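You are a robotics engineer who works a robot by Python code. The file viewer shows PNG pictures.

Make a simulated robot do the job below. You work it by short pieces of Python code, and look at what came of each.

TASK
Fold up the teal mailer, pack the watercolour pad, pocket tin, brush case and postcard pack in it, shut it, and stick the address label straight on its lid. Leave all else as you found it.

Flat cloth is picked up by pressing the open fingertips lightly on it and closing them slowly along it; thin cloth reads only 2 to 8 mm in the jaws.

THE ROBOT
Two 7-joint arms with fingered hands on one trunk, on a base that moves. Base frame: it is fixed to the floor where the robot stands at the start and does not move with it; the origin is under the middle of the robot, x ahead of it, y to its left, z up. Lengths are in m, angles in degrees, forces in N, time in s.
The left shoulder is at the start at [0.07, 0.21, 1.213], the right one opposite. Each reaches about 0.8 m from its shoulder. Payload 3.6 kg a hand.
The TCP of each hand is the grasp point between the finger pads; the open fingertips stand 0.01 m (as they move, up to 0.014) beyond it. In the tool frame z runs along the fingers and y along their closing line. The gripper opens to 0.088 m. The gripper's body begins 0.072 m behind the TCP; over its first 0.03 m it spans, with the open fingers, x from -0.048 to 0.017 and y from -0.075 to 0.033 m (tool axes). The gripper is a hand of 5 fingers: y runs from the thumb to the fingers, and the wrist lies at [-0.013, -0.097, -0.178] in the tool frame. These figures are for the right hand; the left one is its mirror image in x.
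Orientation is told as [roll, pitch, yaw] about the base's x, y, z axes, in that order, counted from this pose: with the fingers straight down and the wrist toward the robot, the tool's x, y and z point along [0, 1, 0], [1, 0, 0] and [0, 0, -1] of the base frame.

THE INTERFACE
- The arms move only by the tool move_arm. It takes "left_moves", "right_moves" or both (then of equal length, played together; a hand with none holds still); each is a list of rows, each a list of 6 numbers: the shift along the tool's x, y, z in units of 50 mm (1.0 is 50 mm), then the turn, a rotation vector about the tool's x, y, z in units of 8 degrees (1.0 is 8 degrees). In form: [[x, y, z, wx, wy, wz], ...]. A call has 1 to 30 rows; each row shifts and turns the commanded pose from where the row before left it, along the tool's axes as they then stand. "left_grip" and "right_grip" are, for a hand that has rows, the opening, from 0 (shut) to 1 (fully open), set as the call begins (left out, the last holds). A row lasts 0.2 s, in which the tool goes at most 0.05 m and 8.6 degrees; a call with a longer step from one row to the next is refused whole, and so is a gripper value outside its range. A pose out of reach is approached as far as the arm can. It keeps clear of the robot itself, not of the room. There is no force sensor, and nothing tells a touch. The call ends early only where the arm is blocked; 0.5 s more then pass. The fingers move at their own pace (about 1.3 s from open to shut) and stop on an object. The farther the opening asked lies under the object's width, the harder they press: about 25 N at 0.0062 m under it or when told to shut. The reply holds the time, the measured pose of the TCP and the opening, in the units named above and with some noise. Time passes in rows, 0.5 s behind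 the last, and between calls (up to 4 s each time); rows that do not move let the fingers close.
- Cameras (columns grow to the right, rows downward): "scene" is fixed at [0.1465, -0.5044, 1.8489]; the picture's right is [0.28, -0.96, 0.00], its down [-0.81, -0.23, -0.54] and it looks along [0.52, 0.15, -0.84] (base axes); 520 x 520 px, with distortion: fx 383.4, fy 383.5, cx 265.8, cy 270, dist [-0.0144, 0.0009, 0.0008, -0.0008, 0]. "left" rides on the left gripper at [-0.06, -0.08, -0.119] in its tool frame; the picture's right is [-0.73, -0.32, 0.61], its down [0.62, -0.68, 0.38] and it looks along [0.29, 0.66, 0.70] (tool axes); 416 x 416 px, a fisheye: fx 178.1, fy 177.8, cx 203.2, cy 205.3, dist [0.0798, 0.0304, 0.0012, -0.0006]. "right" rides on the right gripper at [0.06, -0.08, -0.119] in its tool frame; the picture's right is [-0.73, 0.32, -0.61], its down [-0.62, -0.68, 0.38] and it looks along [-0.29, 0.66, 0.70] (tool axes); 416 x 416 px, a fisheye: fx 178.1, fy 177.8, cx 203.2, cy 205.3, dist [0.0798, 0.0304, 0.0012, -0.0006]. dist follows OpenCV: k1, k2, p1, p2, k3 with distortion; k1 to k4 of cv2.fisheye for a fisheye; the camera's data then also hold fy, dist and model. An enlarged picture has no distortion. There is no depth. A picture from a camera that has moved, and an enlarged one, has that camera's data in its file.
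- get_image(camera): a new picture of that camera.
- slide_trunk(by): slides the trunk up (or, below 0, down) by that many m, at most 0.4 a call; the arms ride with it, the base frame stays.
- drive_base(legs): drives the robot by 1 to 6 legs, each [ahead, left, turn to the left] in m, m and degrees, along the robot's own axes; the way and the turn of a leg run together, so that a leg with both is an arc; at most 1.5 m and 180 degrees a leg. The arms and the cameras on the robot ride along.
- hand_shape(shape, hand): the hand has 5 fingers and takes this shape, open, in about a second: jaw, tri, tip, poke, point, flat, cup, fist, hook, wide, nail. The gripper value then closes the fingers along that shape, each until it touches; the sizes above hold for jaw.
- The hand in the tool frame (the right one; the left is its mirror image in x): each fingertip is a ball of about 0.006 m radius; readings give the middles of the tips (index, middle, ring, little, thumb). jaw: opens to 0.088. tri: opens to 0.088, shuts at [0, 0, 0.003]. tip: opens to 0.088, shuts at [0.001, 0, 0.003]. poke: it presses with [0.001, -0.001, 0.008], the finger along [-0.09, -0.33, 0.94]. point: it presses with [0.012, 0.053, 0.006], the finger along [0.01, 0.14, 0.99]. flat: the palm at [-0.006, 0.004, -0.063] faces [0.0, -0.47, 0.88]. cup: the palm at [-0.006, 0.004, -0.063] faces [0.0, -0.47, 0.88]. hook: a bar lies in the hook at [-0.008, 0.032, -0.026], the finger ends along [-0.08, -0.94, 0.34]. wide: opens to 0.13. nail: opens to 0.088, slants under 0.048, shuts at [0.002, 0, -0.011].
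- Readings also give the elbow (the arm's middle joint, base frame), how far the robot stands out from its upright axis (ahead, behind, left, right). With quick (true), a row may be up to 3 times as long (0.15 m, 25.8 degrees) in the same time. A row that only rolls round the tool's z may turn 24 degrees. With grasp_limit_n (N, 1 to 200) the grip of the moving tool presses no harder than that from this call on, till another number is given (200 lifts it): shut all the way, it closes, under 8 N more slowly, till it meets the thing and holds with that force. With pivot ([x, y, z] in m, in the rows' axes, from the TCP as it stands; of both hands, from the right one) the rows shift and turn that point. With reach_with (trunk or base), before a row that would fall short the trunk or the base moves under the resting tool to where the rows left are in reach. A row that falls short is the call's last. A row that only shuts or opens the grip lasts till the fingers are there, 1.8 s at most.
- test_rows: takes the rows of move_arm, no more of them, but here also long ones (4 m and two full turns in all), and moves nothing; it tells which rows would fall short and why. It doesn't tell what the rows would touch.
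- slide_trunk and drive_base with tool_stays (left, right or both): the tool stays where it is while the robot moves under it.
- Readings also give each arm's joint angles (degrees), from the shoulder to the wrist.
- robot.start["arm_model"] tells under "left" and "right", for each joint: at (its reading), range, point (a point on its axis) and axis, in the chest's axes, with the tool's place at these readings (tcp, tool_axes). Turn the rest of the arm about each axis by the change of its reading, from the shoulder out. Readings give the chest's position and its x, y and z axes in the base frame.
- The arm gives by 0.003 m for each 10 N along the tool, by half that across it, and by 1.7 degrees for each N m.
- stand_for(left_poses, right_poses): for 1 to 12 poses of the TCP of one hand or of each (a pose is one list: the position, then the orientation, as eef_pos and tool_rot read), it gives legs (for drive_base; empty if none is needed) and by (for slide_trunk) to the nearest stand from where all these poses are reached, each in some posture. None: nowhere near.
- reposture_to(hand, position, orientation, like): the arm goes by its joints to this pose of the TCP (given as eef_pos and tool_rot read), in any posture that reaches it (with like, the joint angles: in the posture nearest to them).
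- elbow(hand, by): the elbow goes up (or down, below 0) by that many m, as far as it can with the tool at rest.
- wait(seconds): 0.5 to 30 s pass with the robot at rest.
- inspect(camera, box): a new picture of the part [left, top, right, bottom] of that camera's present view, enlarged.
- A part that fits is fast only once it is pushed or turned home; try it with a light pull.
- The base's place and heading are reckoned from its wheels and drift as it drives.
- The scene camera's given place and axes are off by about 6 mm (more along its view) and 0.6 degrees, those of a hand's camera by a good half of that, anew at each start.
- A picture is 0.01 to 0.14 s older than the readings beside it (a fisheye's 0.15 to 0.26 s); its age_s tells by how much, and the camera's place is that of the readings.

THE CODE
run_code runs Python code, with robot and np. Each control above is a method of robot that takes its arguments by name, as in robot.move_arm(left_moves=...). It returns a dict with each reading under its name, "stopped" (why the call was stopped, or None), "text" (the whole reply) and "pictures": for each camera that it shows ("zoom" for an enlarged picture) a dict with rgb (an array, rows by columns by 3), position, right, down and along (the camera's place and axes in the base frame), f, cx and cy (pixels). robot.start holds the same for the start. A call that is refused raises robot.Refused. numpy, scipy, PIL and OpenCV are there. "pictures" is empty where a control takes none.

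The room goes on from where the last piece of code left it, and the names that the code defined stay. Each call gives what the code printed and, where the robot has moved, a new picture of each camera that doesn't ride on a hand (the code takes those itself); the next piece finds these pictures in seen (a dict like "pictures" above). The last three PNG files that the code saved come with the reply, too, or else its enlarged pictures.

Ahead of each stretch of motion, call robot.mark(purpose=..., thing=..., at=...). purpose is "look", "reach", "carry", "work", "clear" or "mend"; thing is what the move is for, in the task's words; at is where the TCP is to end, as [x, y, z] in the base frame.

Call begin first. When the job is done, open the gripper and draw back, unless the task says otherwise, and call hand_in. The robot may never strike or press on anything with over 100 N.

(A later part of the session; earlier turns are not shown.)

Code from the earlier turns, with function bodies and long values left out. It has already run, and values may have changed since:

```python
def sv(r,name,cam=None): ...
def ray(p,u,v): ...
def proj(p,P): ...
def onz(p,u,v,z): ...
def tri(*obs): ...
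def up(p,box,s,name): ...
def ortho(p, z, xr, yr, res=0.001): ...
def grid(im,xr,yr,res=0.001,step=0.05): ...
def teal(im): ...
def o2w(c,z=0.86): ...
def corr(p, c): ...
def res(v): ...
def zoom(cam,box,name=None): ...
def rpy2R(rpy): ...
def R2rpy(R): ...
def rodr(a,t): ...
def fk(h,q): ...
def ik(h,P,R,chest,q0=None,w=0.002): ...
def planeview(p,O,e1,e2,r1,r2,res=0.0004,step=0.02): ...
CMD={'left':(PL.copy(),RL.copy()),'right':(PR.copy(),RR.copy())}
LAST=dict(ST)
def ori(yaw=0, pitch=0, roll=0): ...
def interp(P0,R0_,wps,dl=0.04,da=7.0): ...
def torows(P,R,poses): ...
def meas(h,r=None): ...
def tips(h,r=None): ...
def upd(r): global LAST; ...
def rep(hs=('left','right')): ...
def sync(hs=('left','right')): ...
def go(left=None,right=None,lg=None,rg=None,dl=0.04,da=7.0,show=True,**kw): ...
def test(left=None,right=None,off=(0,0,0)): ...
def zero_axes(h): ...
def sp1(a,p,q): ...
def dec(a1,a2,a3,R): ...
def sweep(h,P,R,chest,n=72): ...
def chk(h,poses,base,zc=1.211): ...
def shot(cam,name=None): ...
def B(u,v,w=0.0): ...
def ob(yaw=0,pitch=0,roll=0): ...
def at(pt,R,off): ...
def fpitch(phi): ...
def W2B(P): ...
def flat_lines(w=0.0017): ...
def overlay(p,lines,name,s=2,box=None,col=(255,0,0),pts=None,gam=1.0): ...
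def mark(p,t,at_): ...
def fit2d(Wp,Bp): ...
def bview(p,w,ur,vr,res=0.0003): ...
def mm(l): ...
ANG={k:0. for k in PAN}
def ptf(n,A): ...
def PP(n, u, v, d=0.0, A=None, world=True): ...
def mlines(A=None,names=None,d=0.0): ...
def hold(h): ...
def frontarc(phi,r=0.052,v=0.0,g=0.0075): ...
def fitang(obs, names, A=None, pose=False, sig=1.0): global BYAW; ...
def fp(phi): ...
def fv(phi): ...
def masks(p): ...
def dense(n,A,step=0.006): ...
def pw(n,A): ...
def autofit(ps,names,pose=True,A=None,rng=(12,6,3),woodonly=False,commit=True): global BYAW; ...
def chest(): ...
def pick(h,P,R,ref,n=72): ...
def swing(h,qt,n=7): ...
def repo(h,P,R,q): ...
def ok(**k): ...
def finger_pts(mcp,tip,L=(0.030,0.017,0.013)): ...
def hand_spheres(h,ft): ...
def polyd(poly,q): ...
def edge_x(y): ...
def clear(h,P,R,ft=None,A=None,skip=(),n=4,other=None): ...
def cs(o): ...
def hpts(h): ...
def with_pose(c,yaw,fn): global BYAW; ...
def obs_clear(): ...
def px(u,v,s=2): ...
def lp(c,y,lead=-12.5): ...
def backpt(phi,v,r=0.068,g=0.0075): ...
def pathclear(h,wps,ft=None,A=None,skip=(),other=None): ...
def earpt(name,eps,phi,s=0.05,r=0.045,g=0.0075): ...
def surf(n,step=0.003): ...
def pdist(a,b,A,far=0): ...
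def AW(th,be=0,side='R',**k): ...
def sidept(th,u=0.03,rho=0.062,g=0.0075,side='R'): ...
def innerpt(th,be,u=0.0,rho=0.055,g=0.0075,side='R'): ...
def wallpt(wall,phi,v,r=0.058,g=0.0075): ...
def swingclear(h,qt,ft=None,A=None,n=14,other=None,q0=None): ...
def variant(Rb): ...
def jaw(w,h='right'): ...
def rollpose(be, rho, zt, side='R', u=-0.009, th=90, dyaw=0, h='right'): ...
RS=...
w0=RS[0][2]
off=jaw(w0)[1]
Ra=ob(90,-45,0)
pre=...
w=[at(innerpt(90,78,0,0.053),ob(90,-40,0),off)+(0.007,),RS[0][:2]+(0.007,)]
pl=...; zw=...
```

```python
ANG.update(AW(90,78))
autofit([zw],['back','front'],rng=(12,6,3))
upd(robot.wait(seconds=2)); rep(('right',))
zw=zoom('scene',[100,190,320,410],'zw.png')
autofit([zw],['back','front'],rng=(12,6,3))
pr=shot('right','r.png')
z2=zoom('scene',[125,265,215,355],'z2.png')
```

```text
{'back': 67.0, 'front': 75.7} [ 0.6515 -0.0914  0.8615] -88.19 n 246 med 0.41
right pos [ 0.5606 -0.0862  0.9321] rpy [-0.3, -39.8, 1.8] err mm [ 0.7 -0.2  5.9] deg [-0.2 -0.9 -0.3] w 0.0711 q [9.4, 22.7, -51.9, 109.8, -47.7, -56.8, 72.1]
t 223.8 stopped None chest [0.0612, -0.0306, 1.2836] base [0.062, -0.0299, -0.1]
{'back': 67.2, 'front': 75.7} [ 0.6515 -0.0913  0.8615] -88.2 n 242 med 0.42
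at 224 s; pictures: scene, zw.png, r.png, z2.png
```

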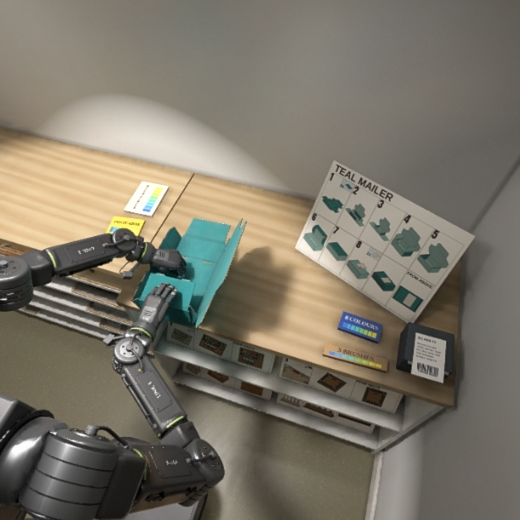

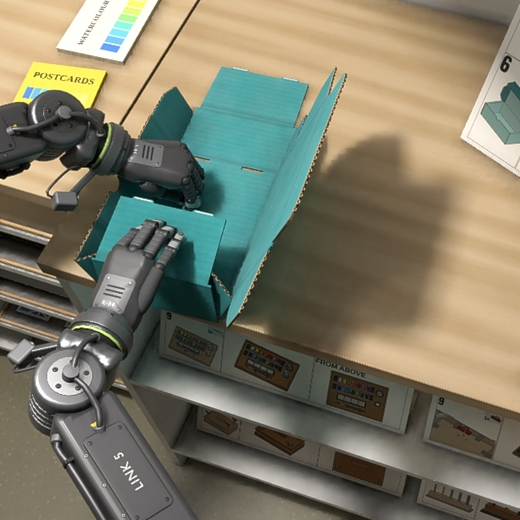

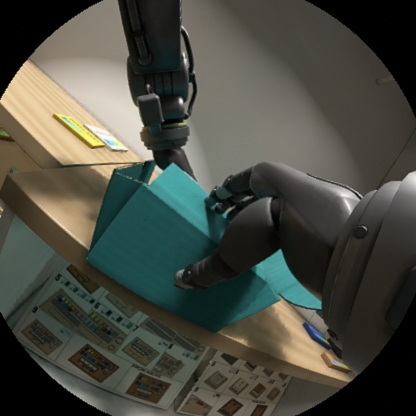

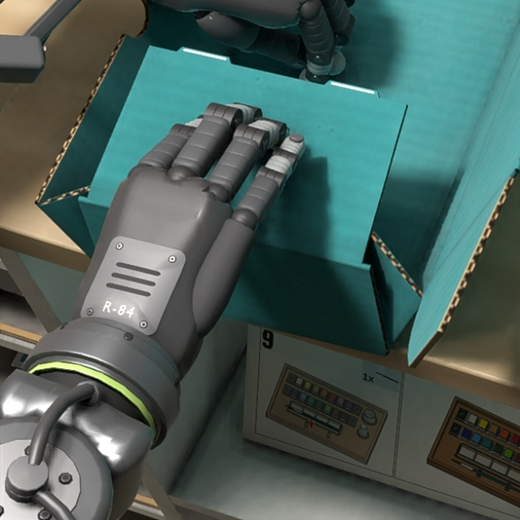

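```python
def frame_from(I,T,zhint,ft,fi=0):
    # tool pose that puts finger fi at I and the thumb at T (blank coords), z close to zhint
    I=B(*I);T=B(*T); zh=B(*zhint)-B(0,0,0)
    a=ft[fi]-ft[4]; a=a/np.linalg.norm(a); d=(I-T)/np.linalg.norm(I-T)
    def tri_(e,z): z=z-e*(e@z); z/=np.linalg.norm(z); return np.c_[e,z,np.cross(e,z)]
    R=tri_(d,zh)@tri_(a,np.array([0,0,1.])).T
    return I-R@ft[fi],R
wl=0.046; FLj=jaw(wl,'left')
oth=meas('right')
A0=dict(ANG)
for dy in (0,10):
    R=ob(dy,-36,4)
    P,R=at(innerpt(90,79,-0.05,0.058),R,FLj[2]); P=P+[0,0,0.003]
    print(dy,np.round(W2B(P+FLj@R.T),3).tolist()); print(cs(clear('left',P,R,FLj,A0,other=oth,n=6)))
    Pl,Rl=meas('left')
    w=[(Pl+[0,0,0.10],Rl),(P+[0.01,0.008,0.035],R),(P,R)]
    print(test(left=w)[:200])
    chk('left',[(P,R)],(0.062,-0.03),1.2836) if False else None
    for x in sweep('left',P,R,chest(),18): print('  mg %.0f'%x[0],np.round(x[1]),np.round(x[2],2))
```

```text
0 [[-0.048, -0.081, 0.099], [-0.048, -0.067, 0.1], [-0.05, -0.053, 0.103], [-0.058, -0.041, 0.114], [-0.095, -0.076, 0.066]]
front/th4:-1 innerR/mid6:2 oth_idx1/idx4:21 feR/idx6:25 stripR/idx6:25 sideR/idx6:31
every row is in reach
left fingertips at the last pose, as now bent (base frame): [[0.57, -0.021, 0.951], [0.583, -0.016, 0.95], [0.598, -0.022, 0.954], [0.609, -0.018, 0.965], [0.575, -0.029, 0.963]]
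  mg 7 [ 25.  10. -17.  77.  86. -74. -80.] [0.28 0.23 1.02]
  mg 7 [ 25.  10. -17.  77. -94.  74. 100.] [0.28 0.23 1.02]
  mg 19 [ 30.  21. -35.  77. 102. -62. -80.] [0.3  0.27 1.04]
  mg 19 [ 30.  21. -35.  77. -78.  62. 100.] [0.3  0.27 1.04]
  mg 31 [ 40.  29. -54.  77. 120. -50. -86.] [0.32 0.31 1.08]
  mg 31 [ 40.  29. -54.  77. -60.  50.  94.] [0.32 0.31 1.08]
  mg 20 [ 53.  34. -77.  77. 144. -40. -98.] [0.35 0.33 1.13]
  mg 41 [ 53.  34. -77.  77. -36.  40.  82.] [0.35 0.33 1.13]
  mg 45 [  67.   34. -102.   77.   -5.   36.   63.] [0.37 0.33 1.17]
  mg 11 [  80.   30. -125.   77. -153.  -38. -138.] [0.4  0.31 1.22]
  mg 22 [  80.   30. -125.   77.   27.   38.   42.] [0.4  0.31 1.22]
  mg 2 [  90.   21. -145.   77. -127.  -47. -152.] [0.42 0.28 1.26]
  mg 2 [  90.   21. -145.   77.   53.   47.   28.] [0.42 0.28 1.26]
10 [[-0.043, -0.08, 0.099], [-0.045, -0.066, 0.1], [-0.05, -0.053, 0.103], [-0.06, -0.043, 0.114], [-0.091, -0.084, 0.066]]
front/th4:-5 innerR/mid6:1 oth_idx1/idx4:16 feR/th3:17 stripR/idx6:26 sideR/th4:27
every row is in reach
left fingertips at the last pose, as now bent (base frame): [[0.567, -0.026, 0.951], [0.578, -0.019, 0.95], [0.594, -0.022, 0.954], [0.605, -0.016, 0.965], [0.573, -0.033, 0.963]
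  mg 3 [ 16.  -3.  -2.  86.  67. -78. -76.] [0.24 0.17 1.  ]
  mg 3 [  16.   -3.   -2.   86. -113.   78.  104.] [0.24 0.17 1.  ]
  mg 17 [ 18.  10. -17.  86.  80. -64. -72.] [0.25 0.23 1.  ]
  mg 17 [  18.   10.  -17.   86. -100.   64.  108.] [0.25 0.23 1.  ]
  mg 31 [ 24.  22. -34.  86.  94. -50. -71.] [0.27 0.28 1.03]
  mg 31 [ 24.  22. -34.  86. -86.  50. 109.] [0.27 0.28 1.03]
  mg 44 [ 34.  32. -53.  86. 111. -37. -75.] [0.3  0.32 1.07]
  mg 44 [ 34.  32. -53.  86. -69.  37. 105.] [0.3  0.32 1.07]
  mg 25 [ 49.  38. -77.  86. 139. -25. -91.] [0.33 0.35 1.12]
  mg 56 [ 49.  38. -77.  86. -41.  25.  89.] [0.33 0.35 1.12]
  mg 45 [  66.   38. -102.   86.    6.   21.   55.] [0.36 0.35 1.17]
  mg 16 [  81.   33. -126.   86. -132.  -27. -156.] [0.39 0.33 1.23]
  mg 21 [  81.   33. -126.   86.   48.   27.   24.] [0.39 0.33 1.23]
  mg 1 [  92.   23. -146.   86. -107.  -40. -169.] [0.42 0.29 1.27]
  mg 1 [  92.   23. -146.   86.   73.   40.   11.] [0.42 0.29 1.27]
at 224 s; pictures: scene
```

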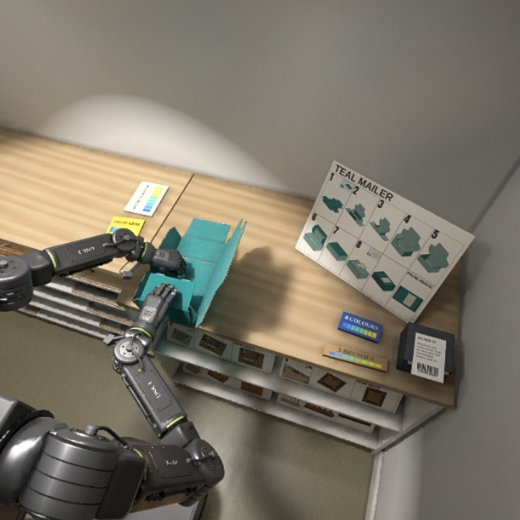

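```python
wl=0.060; FLj=jaw(wl,'left')
R=ob(3,-37,5)
P,R=at(B(-0.047,-0.055,0.0945),R,FLj[2])
print(np.round(W2B(P+FLj@R.T),3).tolist(),cs(clear('left',P,R,FLj,other=meas('right'),n=6)))
Pl,Rl=meas('left')
w=[(Pl+[0,0,0.085],Rl),(P+[0.035,0.004,0.045],R),(P+[0,0.002,0.022],R,0.025),(P,R,0.012)]
sync(('left',)); CMD['left']=(Pl-[0.0035,-0.0027,0.0117],CMD['left'][1])
ps=interp(*CMD['left'],w,0.015,5)
for p,r in ps: print(cs(clear('left',p,r,FLj,other=meas('right'),n=2)),end=' | ')
print(ok(left=w))
```

```text
[[-0.043, -0.083, 0.09], [-0.044, -0.069, 0.091], [-0.047, -0.055, 0.095], [-0.057, -0.044, 0.106], [-0.101, -0.081, 0.048]] innerR/mid6:-6 front/th4:10 feR/idx6:19 oth_idx5/mid6:20 stripR/idx6:20 sideR/idx6:26
base/th4:-7 table/th4:-5 | base/th4:7 front/th2:9 | front/th2:13 base/th4:21 | front/th2:16 innerR/th0:34 | front/th2:20 innerR/th0:38 | front/th2:25 innerR/th1:42 | front/th3:32 innerR/th2:44 | front/th4:25 innerR/th2:37 | front/th4:19 innerR/th2:29 | front/th4:14 innerR/th3:24 | front/th4:11 innerR/th4:20 | front/th4:10 innerR/th4:20 | front/th4:13 innerR/th4:24 | front/th4:18 innerR/th4:30 | front/th4:9 oth_idx2/idx6:21 | front/th4:6 innerR/mid6:15 | innerR/mid6:4 front/th4:8 | innerR/mid6:-6 front/th4:10 | True
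at 224 s; pictures: scene
```

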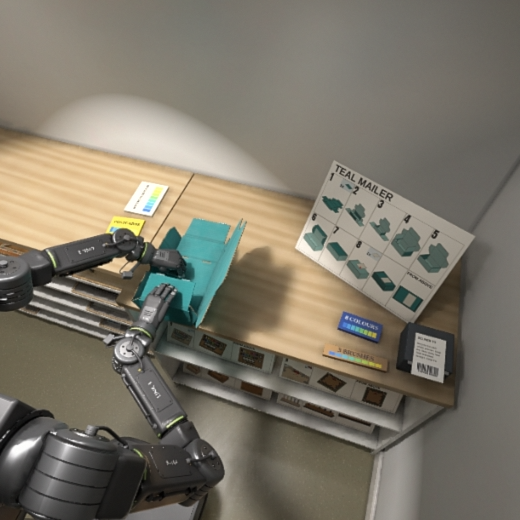

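```python
ANG.update(AW(90,84))
mark('reach','teal mailer',P)
go(left=w,right=hold('right'),lg=wl/0.088)
print(np.round(W2B(tips('left')),4)); print(np.round(W2B(tips('right')),4))
zw=zoom('scene',[100,190,320,410],'zw.png'); pl=shot('left','l.png'); pr=shot('right','r.png')
autofit([zw],['back','front'],rng=(12,6,3))
```

```text
left pos [ 0.5726 -0.0214  0.9386] rpy [4.8, -36.8, -84.9] err mm [ 2.7 -0.8  5.9] deg [0.2 0.2 0.2] w 0.0155 q [50.8, 36.3, -77.8, 80.5, -34.0, 34.3, 80.2]
right pos [ 0.5602 -0.0858  0.9299] rpy [-0.5, -39.4, 1.9] err mm [0.3 0.2 3.7] deg [-0.4 -0.5 -0.3] w 0.0717 q [9.2, 22.7, -52.0, 109.8, -47.6, -56.9, 72.0]
t 226.6 stopped None chest [0.0623, -0.0293, 1.2841] base [0.062, -0.0299, -0.1]
[[-0.0735 -0.0817  0.0792]
 [-0.0758 -0.0685  0.084 ]
 [-0.045  -0.0522  0.1011]
 [-0.0524 -0.0411  0.1112]
 [-0.0686 -0.0755  0.0876]]
[[-0.0133 -0.0568  0.0921]
 [ 0.0008 -0.0577  0.091 ]
 [ 0.0145 -0.0593  0.0948]
 [ 0.0272 -0.0666  0.1053]
 [-0.0087 -0.1221  0.0397]]
{'back': 68.9, 'front': 73.8} [ 0.6512 -0.0915  0.8615] -88.18 n 229 med 0.38
at 228 s; pictures: scene, zw.png, l.png, r.png
```

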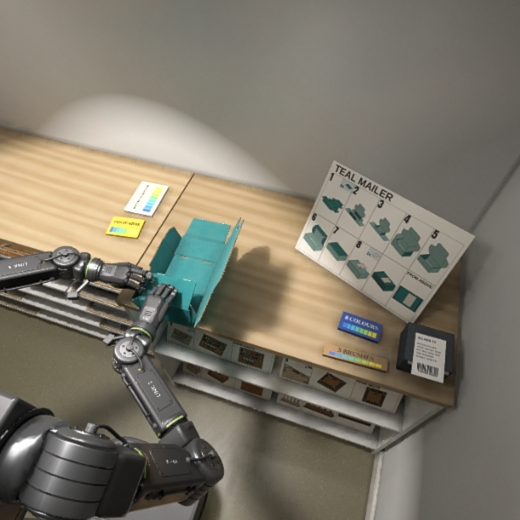

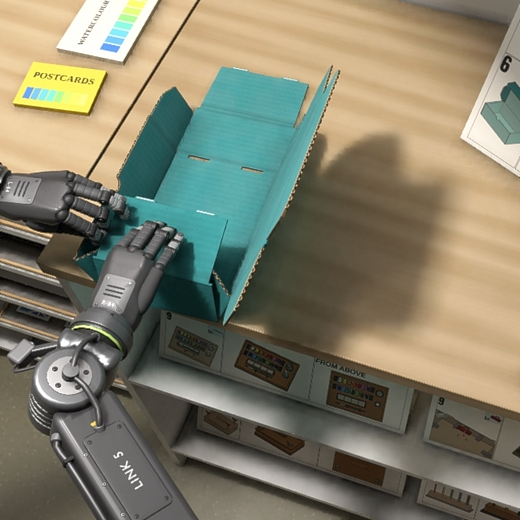

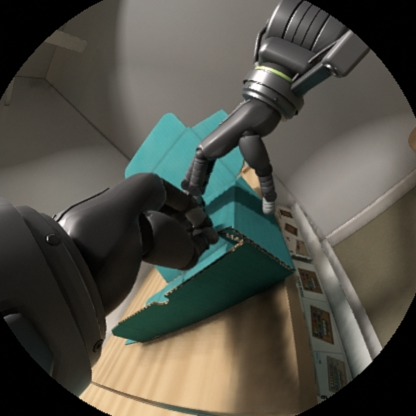

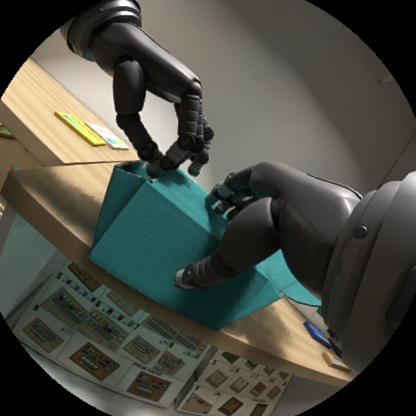

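```python
print(LAST['left_fingertips'])
zr=zoom('right',[90,70,230,210],'zr.png'); zl=zoom('left',[130,150,270,290],'zl.png')
```

```text
[[-0.0048, 0.0001, -0.0029], [0.0089, 0.0018, -0.0066], [0.0229, 0.0374, -0.0001], [0.0354, 0.038, -0.0112], [0.0014, 0.0094, -0.006]]
at 231 s; pictures: zr.png, zl.png
```

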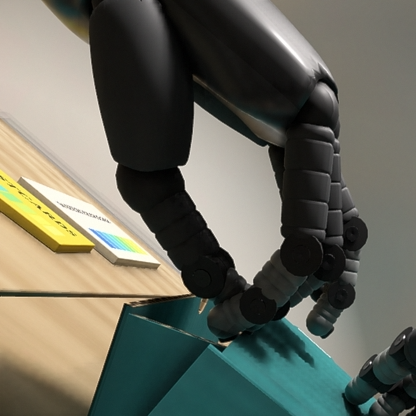

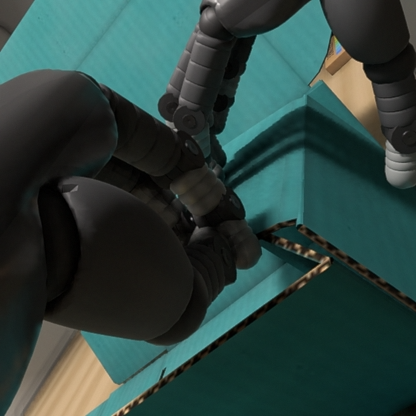

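```python
Pc,Rc=CMD['left']
mark('mend','teal mailer',Pc+[0,0,0.05])
go(left=[(Pc+[0,0.004,0.05],Rc)],right=hold('right'),show=False)
print(LAST['left_fingertips'])
go(left=hold('left'),right=hold('right'),lg=1.0)
print(LAST['left_fingertips'])
```

```text
[[-0.0048, 0.0001, -0.0029], [0.0089, 0.0018, -0.0066], [0.0229, 0.0374, -0.0001], [0.0354, 0.038, -0.0112], [0.0014, 0.0094, -0.006]]
left pos [ 0.5721 -0.0175  0.9907] rpy [4.8, -36.6, -84.7] err mm [ 2.2 -0.9  8. ] deg [0.4 0.2 0.4] w 0.0829 q [57.2, 40.7, -80.6, 88.7, -35.1, 31.2, 88.2]
right pos [ 0.5606 -0.086   0.928 ] rpy [-0.4, -39.2, 1.9] err mm [ 0.7 -0.   1.8] deg [-0.3 -0.3 -0.2] w 0.0694 q [9.2, 22.7, -52.0, 109.8, -47.5, -56.9, 72.0]
t 234.3 stopped None chest [0.0628, -0.0293, 1.2841] base [0.062, -0.0299, -0.1]
[[-0.005, 0.0496, 0.0022], [0.0083, 0.0499, 0.004], [0.023, 0.0507, -0.0002], [0.0365, 0.045, -0.0153], [0.0003, -0.0502, 0.0012]]
at 234 s; pictures: scene
```

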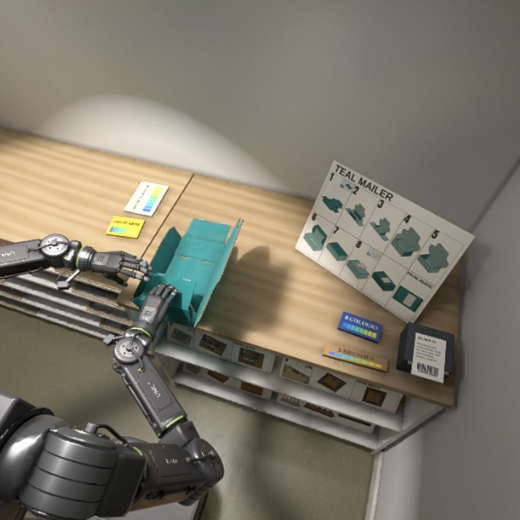

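```python
sync(('left',))
print(np.round(W2B(tips('right')),4))
zw=zoom('scene',[100,190,320,410]); pl=shot('left','l.png')
autofit([zw],['back','front'],rng=(12,6,3))
overlay(zw,mlines(ANG),'o.png',3,box=[40,120,300,350])
overlay(pl,mlines(ANG),'o2.png',2,gam=0.7)
```

```text
[[-0.014  -0.0557  0.09  ]
 [ 0.0001 -0.0567  0.0907]
 [ 0.0146 -0.0585  0.0928]
 [ 0.0273 -0.0658  0.1033]
 [-0.0087 -0.1215  0.0379]]
{'back': 69.2, 'front': 73.7} [ 0.6517 -0.0916  0.8615] -88.18 n 223 med 0.33
at 234 s; pictures: l.png, o.png, o2.png
```

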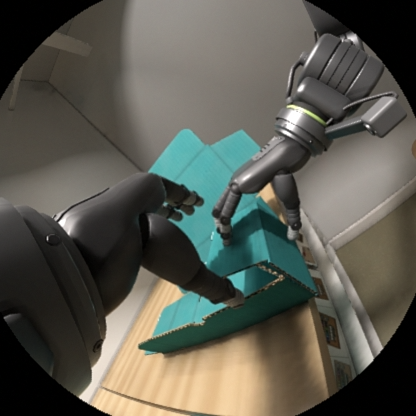

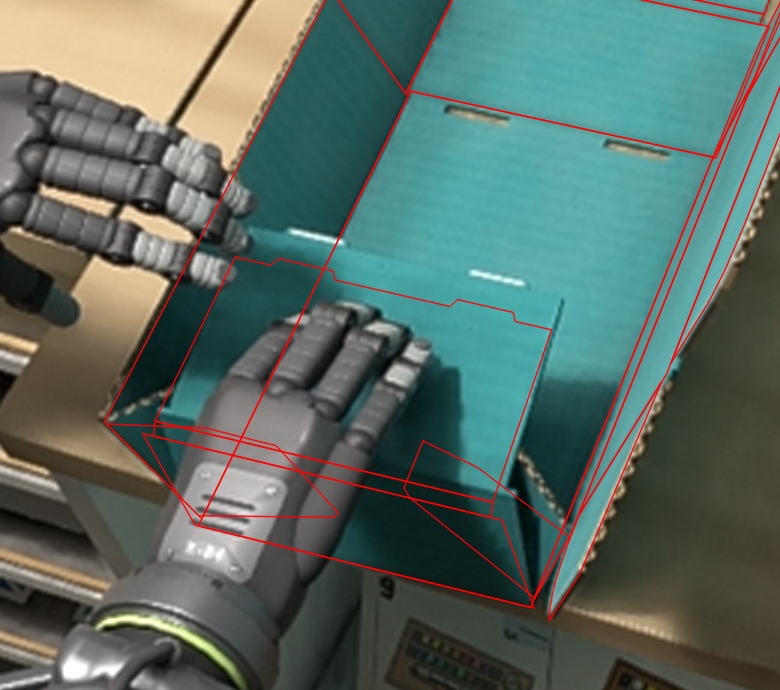

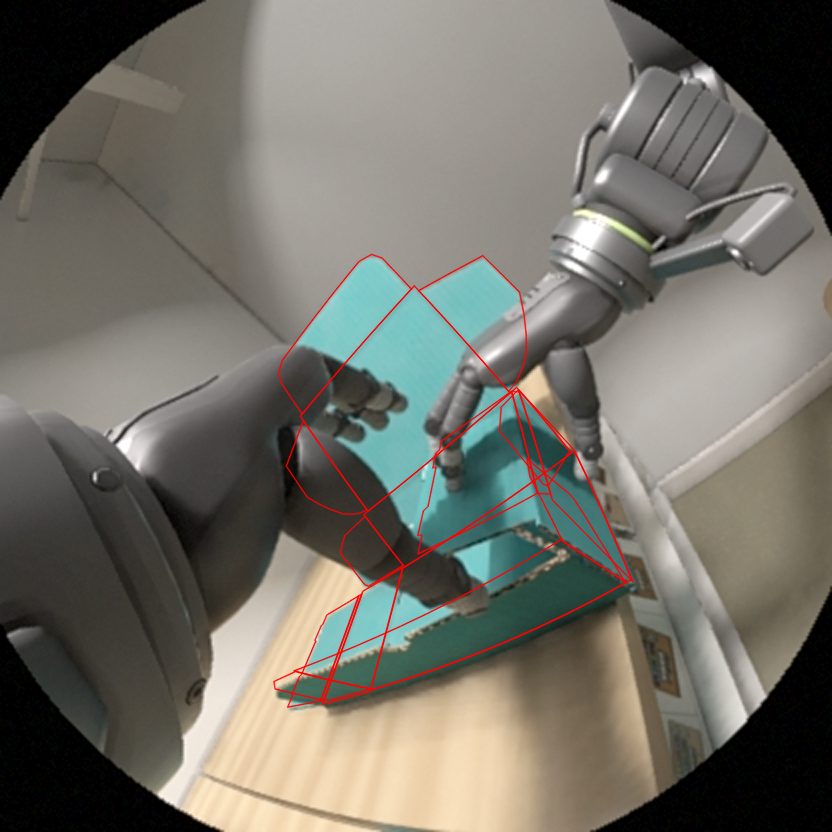

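```python
wl=0.058; FLj=jaw(wl,'left')
R=ob(3,-38,8)
P,R=at(B(-0.049,-0.056,0.103),R,FLj[2])
print(np.round(W2B(P+FLj@R.T),3).tolist(),cs(clear('left',P,R,FLj,AW(90,76),other=meas('right'),n=6)))
Pr,Rr=meas('right'); sync(('right',))
dR=B(0,-0.006,0.012)-B(0,0,0)
wr=[(Pr+dR,Rr,0.004)]
w=[(P+[0,0.005,0.02],R,0.012),(P,R,0.01)]
if ok(left=w,right=wr):
    mark('reach','teal mailer',P)
    go(left=w,right=wr,lg=wl/0.088)
    print(np.round(W2B(tips('left')),4)); print(np.round(W2B(tips('right')),4))
    zw=zoom('scene',[100,190,320,410]); pl=shot('left','l.png')
    ANG.update(AW(90,76)); ANG['beR']=95; ANG['feR']=92
    autofit([zw],['back','front'],rng=(12,6,3))
    overlay(zw,mlines(ANG),'o.png',3,box=[40,120,300,350])
    overlay(pl,mlines(ANG),'o2.png',2,gam=0.7)
```

```text
[[-0.044, -0.083, 0.098], [-0.045, -0.069, 0.099], [-0.049, -0.056, 0.103], [-0.06, -0.046, 0.115], [-0.1, -0.081, 0.056]] innerR/mid6:-0 front/th4:5 oth_idx1/idx4:17 feR/idx6:22 stripR/idx6:23 sideR/idx6:29
Traceback (most recent call last):
  File "code108", line 10, in <module>
    if ok(left=w,right=wr):
       ~~^^^^^^^^^^^^^^^^^
  File "code43", line 10, in ok
    t=test(**k); good=t.startswith('every row')
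  File "code15", line 61, in test
    return robot.test_rows(**a)['text']
           ~~~~~~~~~~~~~~~^^^^^
Refused: give rows for one hand, or as many for the one as for the other
at 234 s; pictures: none, as the robot has not moved
```

```python
def ok(**k):
    good=True
    for h,w_ in k.items():
        t=test(**{h:w_}); g=t.startswith('every row')
        if not g: print('TEST',h,':',t[:400])
        good&=g
    return good
def look(names=('back','front'),cam='left',box=[40,120,300,350],pose=True):
    global zw,pl,pr
    zw=zoom('scene',[100,190,320,410]); pl=shot('left'); pr=shot('right')
    if names is not None: autofit([zw],list(names),pose=pose,rng=(12,6,3))
    overlay(zw,mlines(ANG),'o.png',3,box=box)
    overlay(pl,mlines(ANG),'o2.png',2,gam=0.7); overlay(pr,mlines(ANG),'o3.png',2,gam=0.7)
def st():
    for h in ('left','right'): print(h,np.round(W2B(tips(h))*1000,1).tolist())
if ok(left=w,right=wr):
    mark('reach','teal mailer',P)
    go(left=w,right=wr,lg=wl/0.088)
    st()
    ANG.update(AW(90,76)); ANG['beR']=95; ANG['feR']=92
    look()
```

```text
left pos [ 0.5679 -0.0222  0.939 ] rpy [7.8, -38.3, -85.3] err mm [-1.4 -1.4 -1.4] deg [-0.3  0.1 -0.2] w 0.0598 q [47.7, 37.2, -75.5, 82.9, -33.4, 31.9, 76.4]
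right pos [ 0.5523 -0.0859  0.9395] rpy [-0.5, -38.8, 2.0] err mm [-2.3  0.3 -0.5] deg [-0.1  0.4  0. ] w 0.0698 q [8.6, 23.2, -51.9, 113.0, -46.1, -58.8, 69.7]
t 236.8 stopped None chest [0.0637, -0.0293, 1.2834] base [0.062, -0.0299, -0.1]
left [[-42.1, -84.3, 96.0], [-43.4, -71.0, 98.4], [-47.8, -57.5, 101.4], [-55.5, -47.1, 110.7], [-98.5, -83.5, 53.1]]
right [[-14.6, -64.3, 101.2], [0.3, -65.3, 100.3], [14.0, -67.1, 104.1], [26.7, -74.2, 114.6], [-9.2, -130.5, 49.6]]
{'back': 65.6, 'front': 74.4} [ 0.6517 -0.0917  0.8615] -88.26 n 248 med 0.42
at 237 s; pictures: scene, o.png, o2.png, o3.png
```

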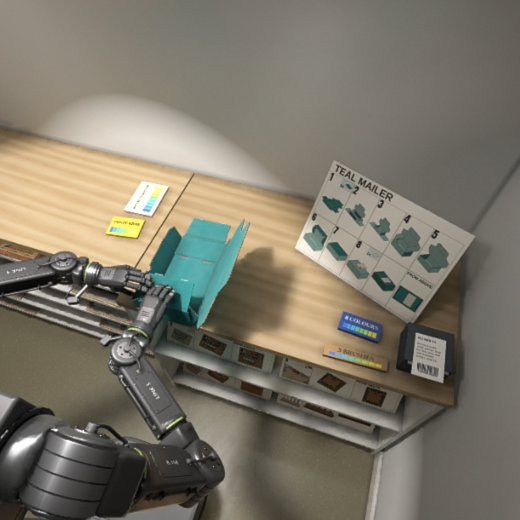

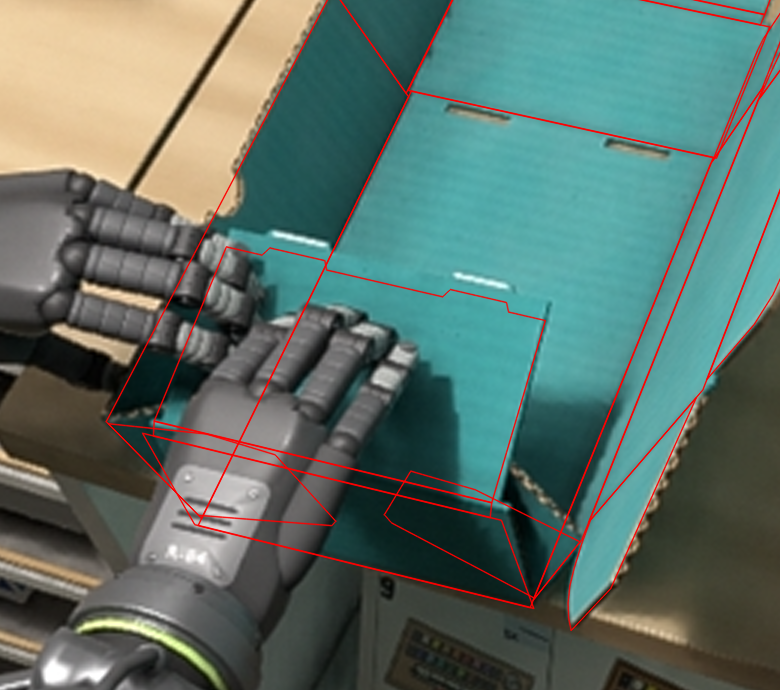

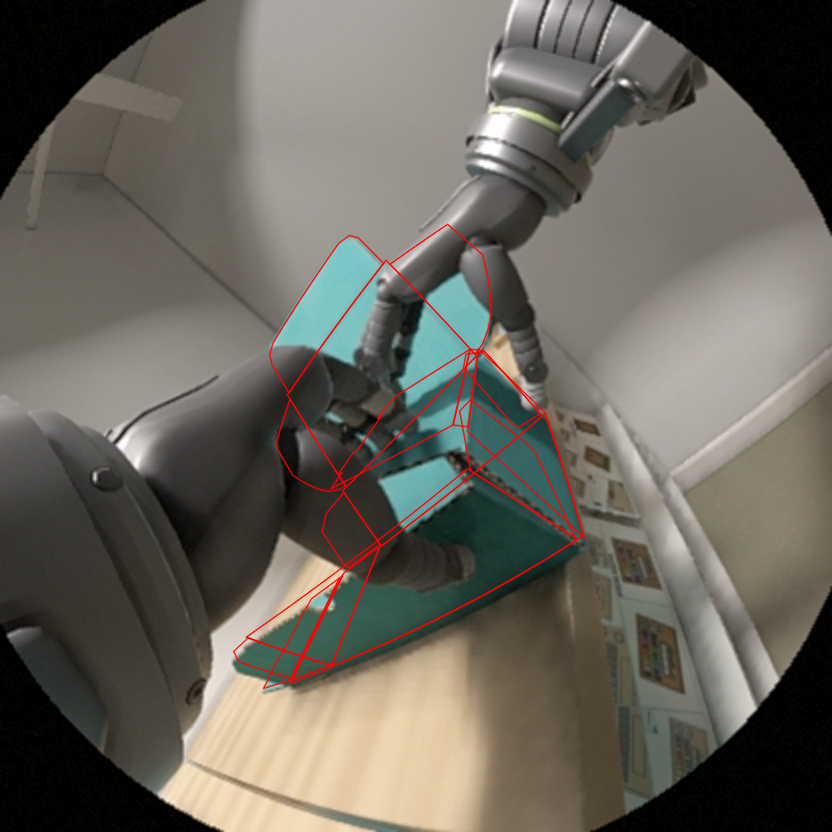

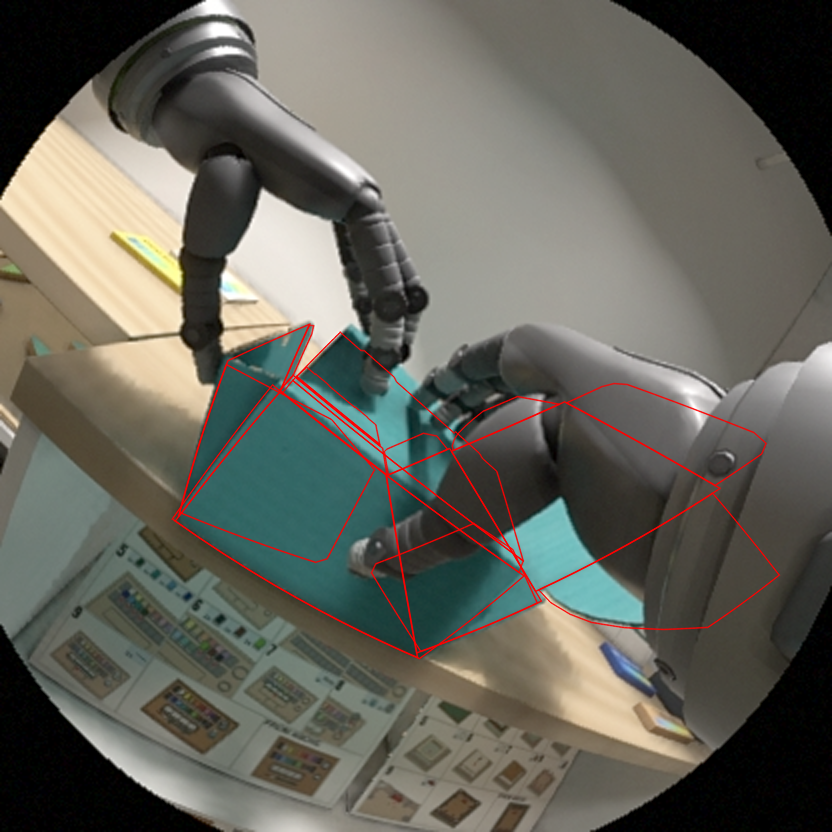

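```python
ANG.update(AW(93,72))
wr_=0.057; FRj=jaw(wr_)
oth=meas('left')
for zh in ((-0.35,0.8,-0.45),(-0.3,0.85,-0.3),(-0.2,0.75,-0.6)):
    Pc,Rc=frame_from((0.0785,-0.088,0.058),(0.021,-0.1205,0.036),zh,FRj)
    print(np.round(R2rpy(Rc)),np.round(W2B(Pc+FRj@Rc.T)*1000).tolist())
    print('  end',cs(clear('right',Pc,Rc,FRj,dict(AW(90,75),back=90,front=90),other=oth,n=5)))
    du=B(0.036,0,-0.003)-B(0,0,0); dv=B(0,-0.05,0.005)-B(0,0,0)
    print('  start',cs(clear('right',Pc+du,Rc,FRj,other=oth,n=5)))
    Pr,Rr=CMD['right']
    w=[(Pr+B(0.01,-0.04,0.012)-B(0,0,0),Rr),(Pc+du+dv*1.3+[0,0,0.01],Rc),(Pc+du,Rc),(Pc,Rc)]
    print('  ',pathclear('right',w[:3],FRj,other=oth),test(right=w)[:150])
```

```text
[ 63. -15. -61.] [[78.0, -88.0, 58.0], [85.0, -91.0, 46.0], [91.0, -98.0, 35.0], [100.0, -114.0, 30.0], [22.0, -120.0, 36.0]]
  end back/idx6:-1 sideR/th4:-0 beR/th4:7 dustR/palm:10 lid/idx5:11
  start sideR/th4:2 dustR/palm:5 beR/th4:5 back/idx6:9 lid/idx6:11
   sideR/th4:2 at 34/35 every row is in reach
right fingertips at the last pose, as now bent (base frame): [[0.57, -0.178, 0.921], [0.566, -0.184, 0.906], [0.559, -0.191, 0.8
[ 70. -15. -61.] [[78.0, -88.0, 58.0], [84.0, -90.0, 45.0], [90.0, -95.0, 34.0], [99.0, -110.0, 26.0], [22.0, -120.0, 36.0]]
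  end back/idx6:-1 sideR/th4:-0 beR/th4:7 lid/idx5:12 dustR/idx1:15
  start sideR/th4:2 beR/th4:5 back/idx6:9 lid/idx6:11 dustR/palm:12
   sideR/th4:2 at 35/36 every row is in reach
right fingertips at the last pose, as now bent (base frame): [[0.57, -0.178, 0.921], [0.568, -0.183, 0.905], [0.562, -0.19, 0.89
[ 51. -16. -62.] [[78.0, -88.0, 58.0], [85.0, -94.0, 47.0], [93.0, -103.0, 39.0], [101.0, -120.0, 37.0], [22.0, -120.0, 36.0]]
  end dustR/palm:-3 back/idx6:-1 sideR/th4:-0 beR/th4:7 lid/idx3:10
  start dustR/palm:-9 sideR/th4:2 beR/th4:5 back/idx6:9 lid/idx6:11
   dustR/palm:-9 at 32/33 every row is in reach
right fingertips at the last pose, as now bent (base frame): [[0.57, -0.178, 0.92], [0.563, -0.185, 0.908], [0.554, -0.193, 0.90
at 237 s; pictures: scene
```

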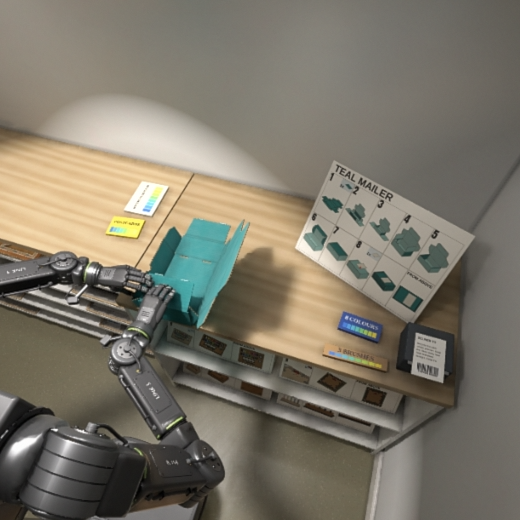

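```python
Pc,Rc=frame_from((0.0785,-0.088,0.058),(0.021,-0.1205,0.036),(-0.3,0.85,-0.3),FRj)
def dB(u,v,w): return B(u,v,w)-B(0,0,0)
du=dB(0.036,-0.001,-0.003); dv=dB(0,-0.05,0.005)
w=[(Pr+dB(0.008,-0.04,0.014),Rr),(Pc+du+dv*1.25+[0,0,0.01],Rc),(Pc+du,Rc,0.025)]
if ok(right=w):
    mark('reach','teal mailer',w[-1][0])
    go(right=w,left=hold('left'),rg=wr_/0.088,da=8.3)
    st(); look()
```

```text
left pos [ 0.568  -0.0221  0.939 ] rpy [7.9, -38.3, -85.3] err mm [-1.3 -1.3 -1.4] deg [-0.3  0.1 -0.2] w 0.0588 q [47.8, 37.3, -75.5, 83.0, -33.4, 31.8, 76.5]
right pos [ 0.5471 -0.1816  0.9032] rpy [69.9, -14.7, -60.5] err mm [-0.2  1.4 -0.9] deg [-0.   0.1  0.3] w 0.0596 q [-8.1, 22.8, -35.6, 102.7, -74.5, -49.0, 160.4]
t 240.2 stopped None chest [0.0642, -0.0294, 1.2826] base [0.062, -0.0299, -0.1]
left [[-42.1, -84.3, 96.0], [-44.8, -70.9, 98.0], [-47.9, -57.5, 101.5], [-54.5, -46.4, 111.7], [-97.7, -82.4, 53.6]]
right [[113.3, -87.2, 53.1], [118.4, -91.3, 41.0], [124.4, -96.0, 30.1], [133.2, -107.4, 22.7], [55.7, -120.3, 31.5]]
{'back': 65.7, 'front': 74.5} [ 0.6513 -0.0918  0.8615] -88.25 n 277 med 0.40
at 240 s; pictures: scene, o.png, o2.png, o3.png
```

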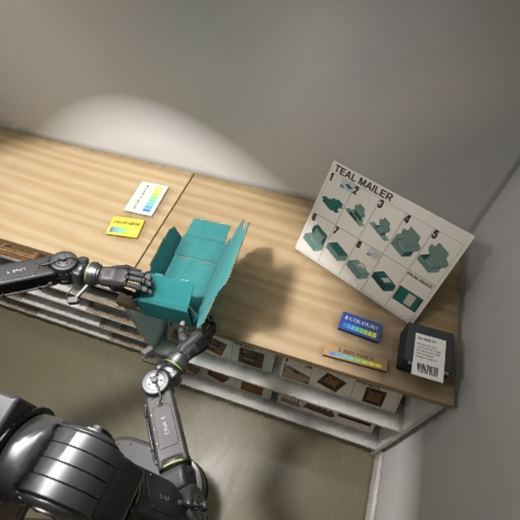

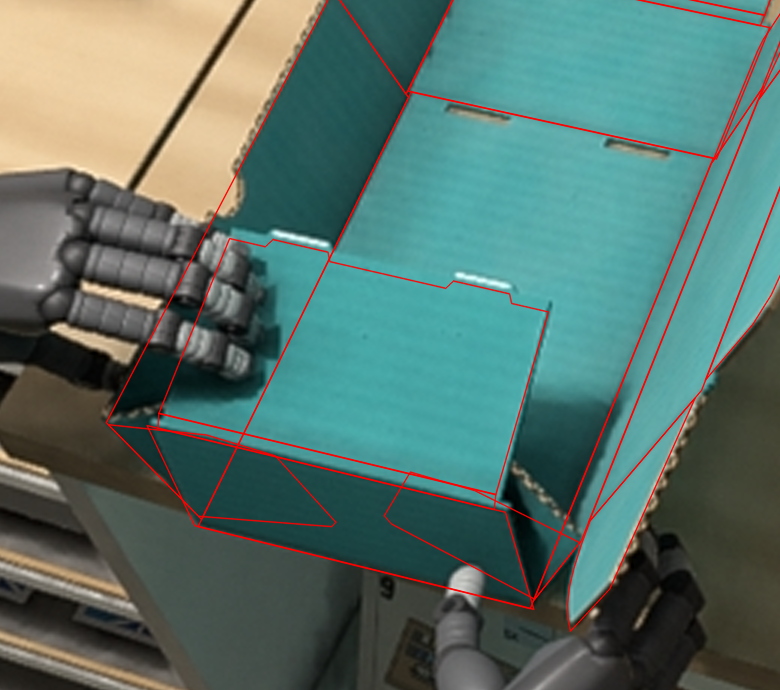

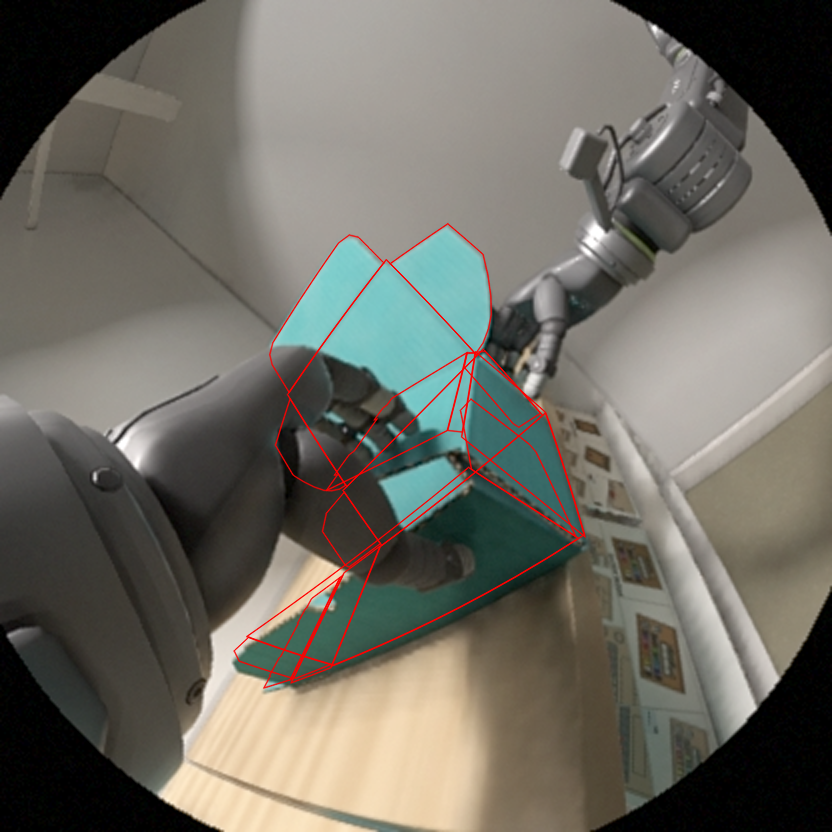

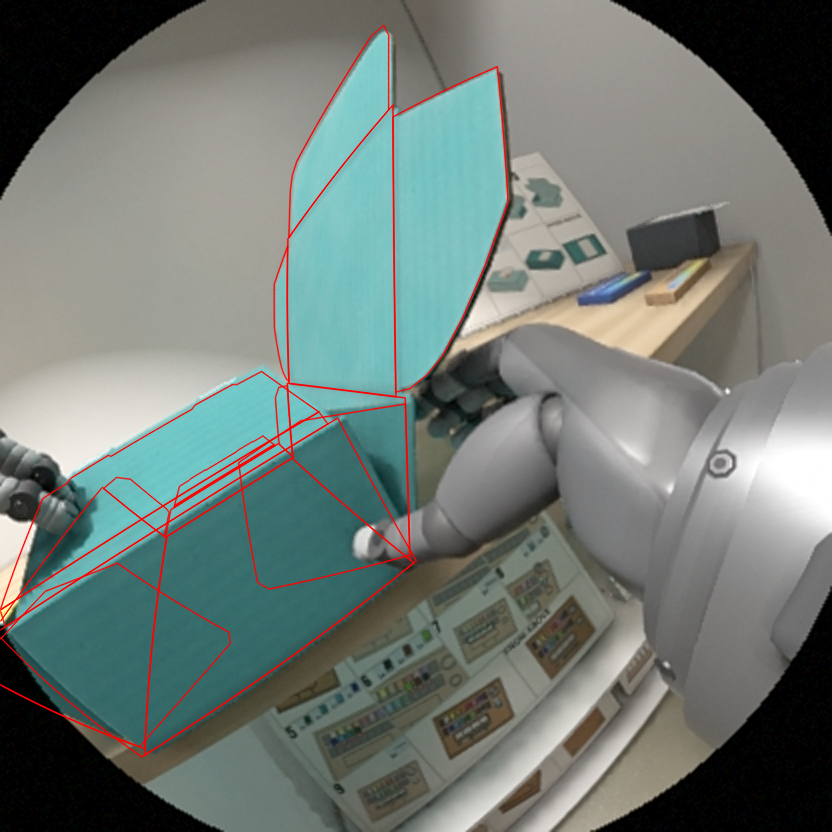

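```python
Pl,Rl=CMD['left']; Pr,Rr=CMD['right']
wL=[(Pl+dB(0.005,-0.0005,0),Rl,0.003),(Pl+dB(0.0188,-0.002,0),Rl,0.0036)]
wR=[(Pr+dB(-0.012,0,0.002),Rr,0.0062),(Pr+dB(-0.0345,-0.0005,0.004),Rr,0.006)]
if ok(left=wL,right=wR):
    mark('work','teal mailer',wR[-1][0])
    go(left=wL,right=wR)
    st(); ANG['back']=89; ANG['front']=89; ANG.update(AW(91,74)); ANG['beR']=92; look(names=('front',))
```

```text
left pos [ 0.5684 -0.0408  0.9395] rpy [7.7, -38.3, -85.2] err mm [ 0.5 -1.1 -0.9] deg [-0.3  0.2 -0.2] w 0.0597 q [48.8, 35.3, -76.9, 83.0, -34.2, 29.6, 77.9]
right pos [ 0.5445 -0.15    0.907 ] rpy [69.7, -14.6, -60.6] err mm [-1.2 -1.5 -1.1] deg [-0.   0.3  0.2] w 0.0587 q [-7.3, 18.4, -37.6, 102.1, -75.9, -50.7, 157.4]
t 241.8 stopped None chest [0.0644, -0.0295, 1.2826] base [0.062, -0.0299, -0.1]
left [[-23.6, -84.0, 96.5], [-26.2, -70.6, 98.5], [-29.3, -57.2, 101.9], [-35.9, -46.1, 112.1], [-79.6, -83.0, 53.0]]
right [[81.8, -89.2, 58.0], [86.6, -92.7, 44.7], [92.6, -97.4, 33.9], [101.4, -108.8, 26.5], [23.9, -121.5, 35.3]]
{'front': 88.0} [ 0.6517 -0.0929  0.8615] -88.33 n 223 med 0.32
at 242 s; pictures: scene, o.png, o2.png, o3.png
```

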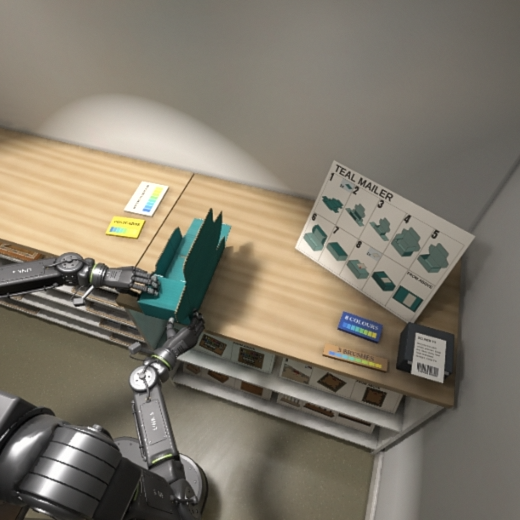

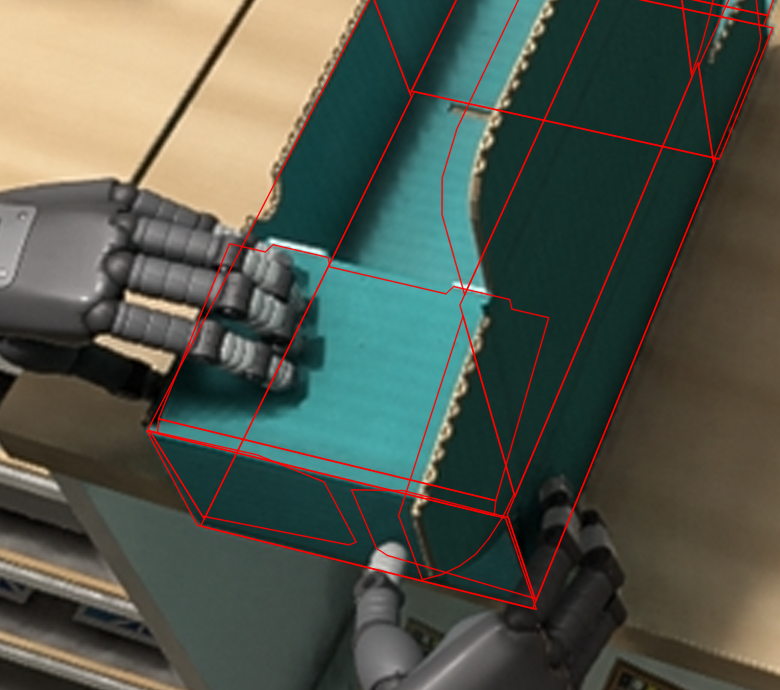

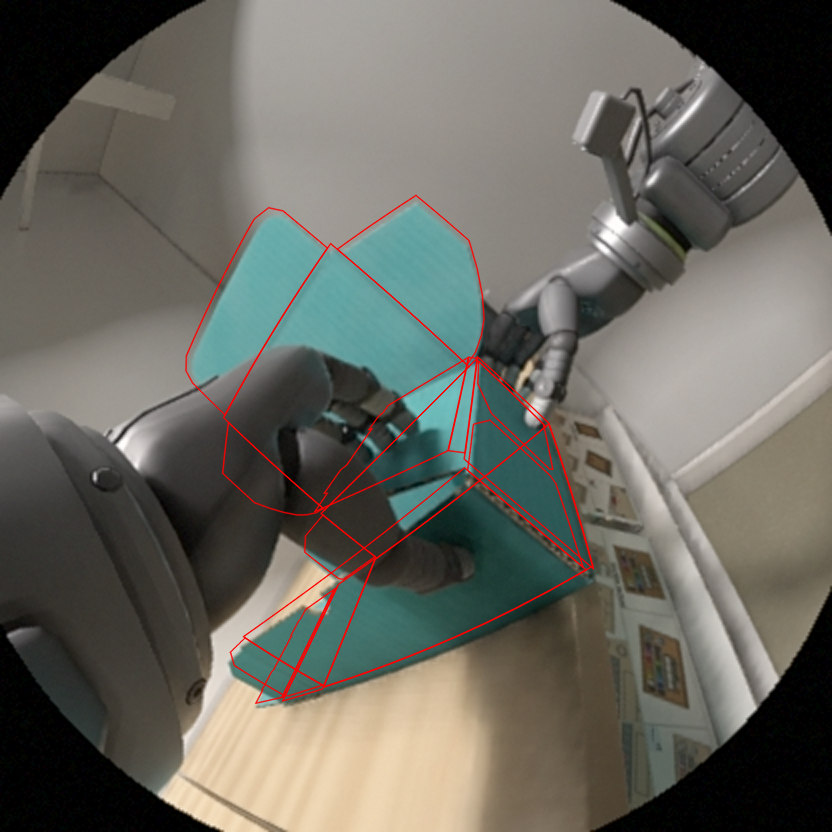

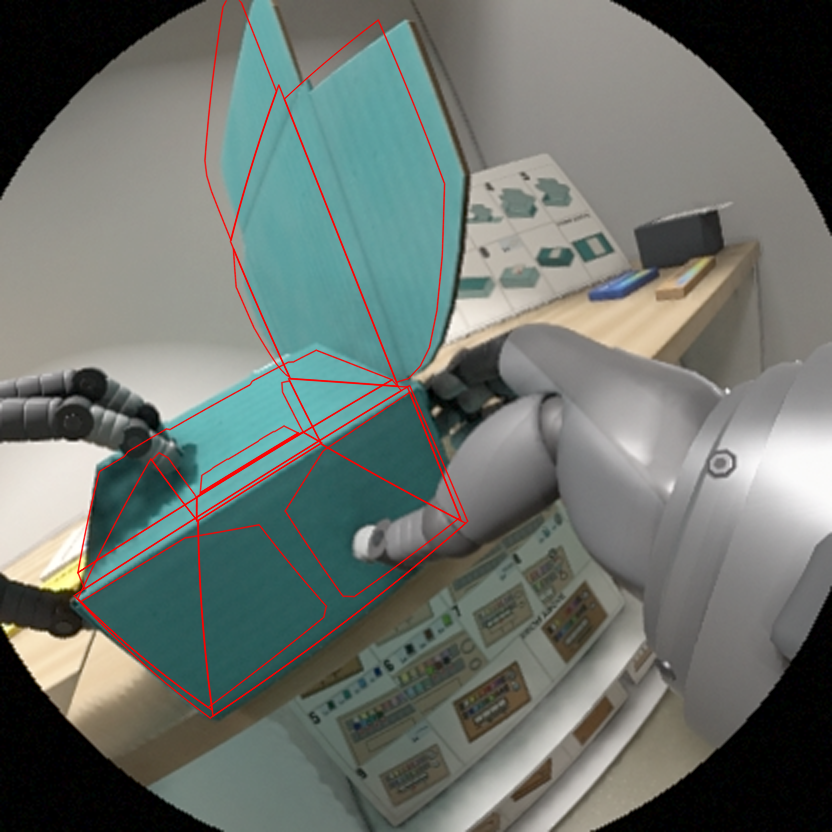

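```python
ANG['back']=88
FLj=np.array(LAST['left_fingertips']); sep=np.linalg.norm(FLj[0]-FLj[4]); print(sep)
def lroll(be,rho,zT,lead,uT=-0.0795,g=0.0075):
    I=W2B(innerpt(90,be,0,rho,g=g)); vT=I[1]+0.004
    I[0]=uT+np.sqrt(sep**2-(I[2]-zT)**2-0.004**2)
    return frame_from(I,(uT,vT,zT),(0.2,-np.tan(np.radians(lead)),-1),FLj)
LR=[(92,0.034,0.047,-3),(110,0.038,0.042,2),(128,0.041,0.037,6),(146,0.043,0.033,10),(163,0.043,0.032,13),(180,0.043,0.032,14)]
LP=[lroll(*a) for a in LR]
for (P,R),a in zip(LP,LR):
    print(a[0],np.round(R2rpy(R)),np.round(W2B(P+FLj@R.T)[[0,4]]*1000).tolist(),cs(clear('left',P,R,FLj,AW(90,a[0]),other=meas('right'),n=6)))
print(ok(left=LP))
```

```text
0.07091297483535718
92 [  2. -35. -88.] [[-21.0, -74.0, 87.0], [-80.0, -70.0, 47.0]] front/th4:-1 innerR/idx6:0 stripR/idx6:27 feR/idx6:31 sideR/idx6:33 base/th4:39
110 [ -3. -27. -88.] [[-17.0, -69.0, 74.0], [-79.0, -65.0, 42.0]] front/th4:-1 innerR/idx6:0 stripR/idx5:31 feR/idx6:32 base/th4:34 table/th4:36
128 [ -6. -19. -88.] [[-13.0, -70.0, 60.0], [-79.0, -66.0, 37.0]] front/th4:-1 innerR/idx6:-0 base/th4:29 feR/idx6:30 table/th4:31 stripR/idx4:31
146 [-10. -11. -88.] [[-10.0, -77.0, 47.0], [-80.0, -73.0, 33.0]] front/th1:-2 innerR/idx6:0 feR/idx6:23 base/th4:25 table/th4:27 stripR/idx2:27
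163 [-12.  -5. -88.] [[-9.0, -87.0, 39.0], [-79.0, -83.0, 32.0]] front/th1:-7 innerR/idx6:-0 feR/idx6:13 beR/idx4:17 stripR/idx1:18 sideR/idx6:18
180 [-13.  -1. -88.] [[-9.0, -99.0, 34.0], [-80.0, -95.0, 32.0]] front/th1:-9 innerR/idx6:0 feR/idx6:1 beR/idx4:6 sideR/idx6:6 stripR/idx1:7
True
at 242 s; pictures: scene
```

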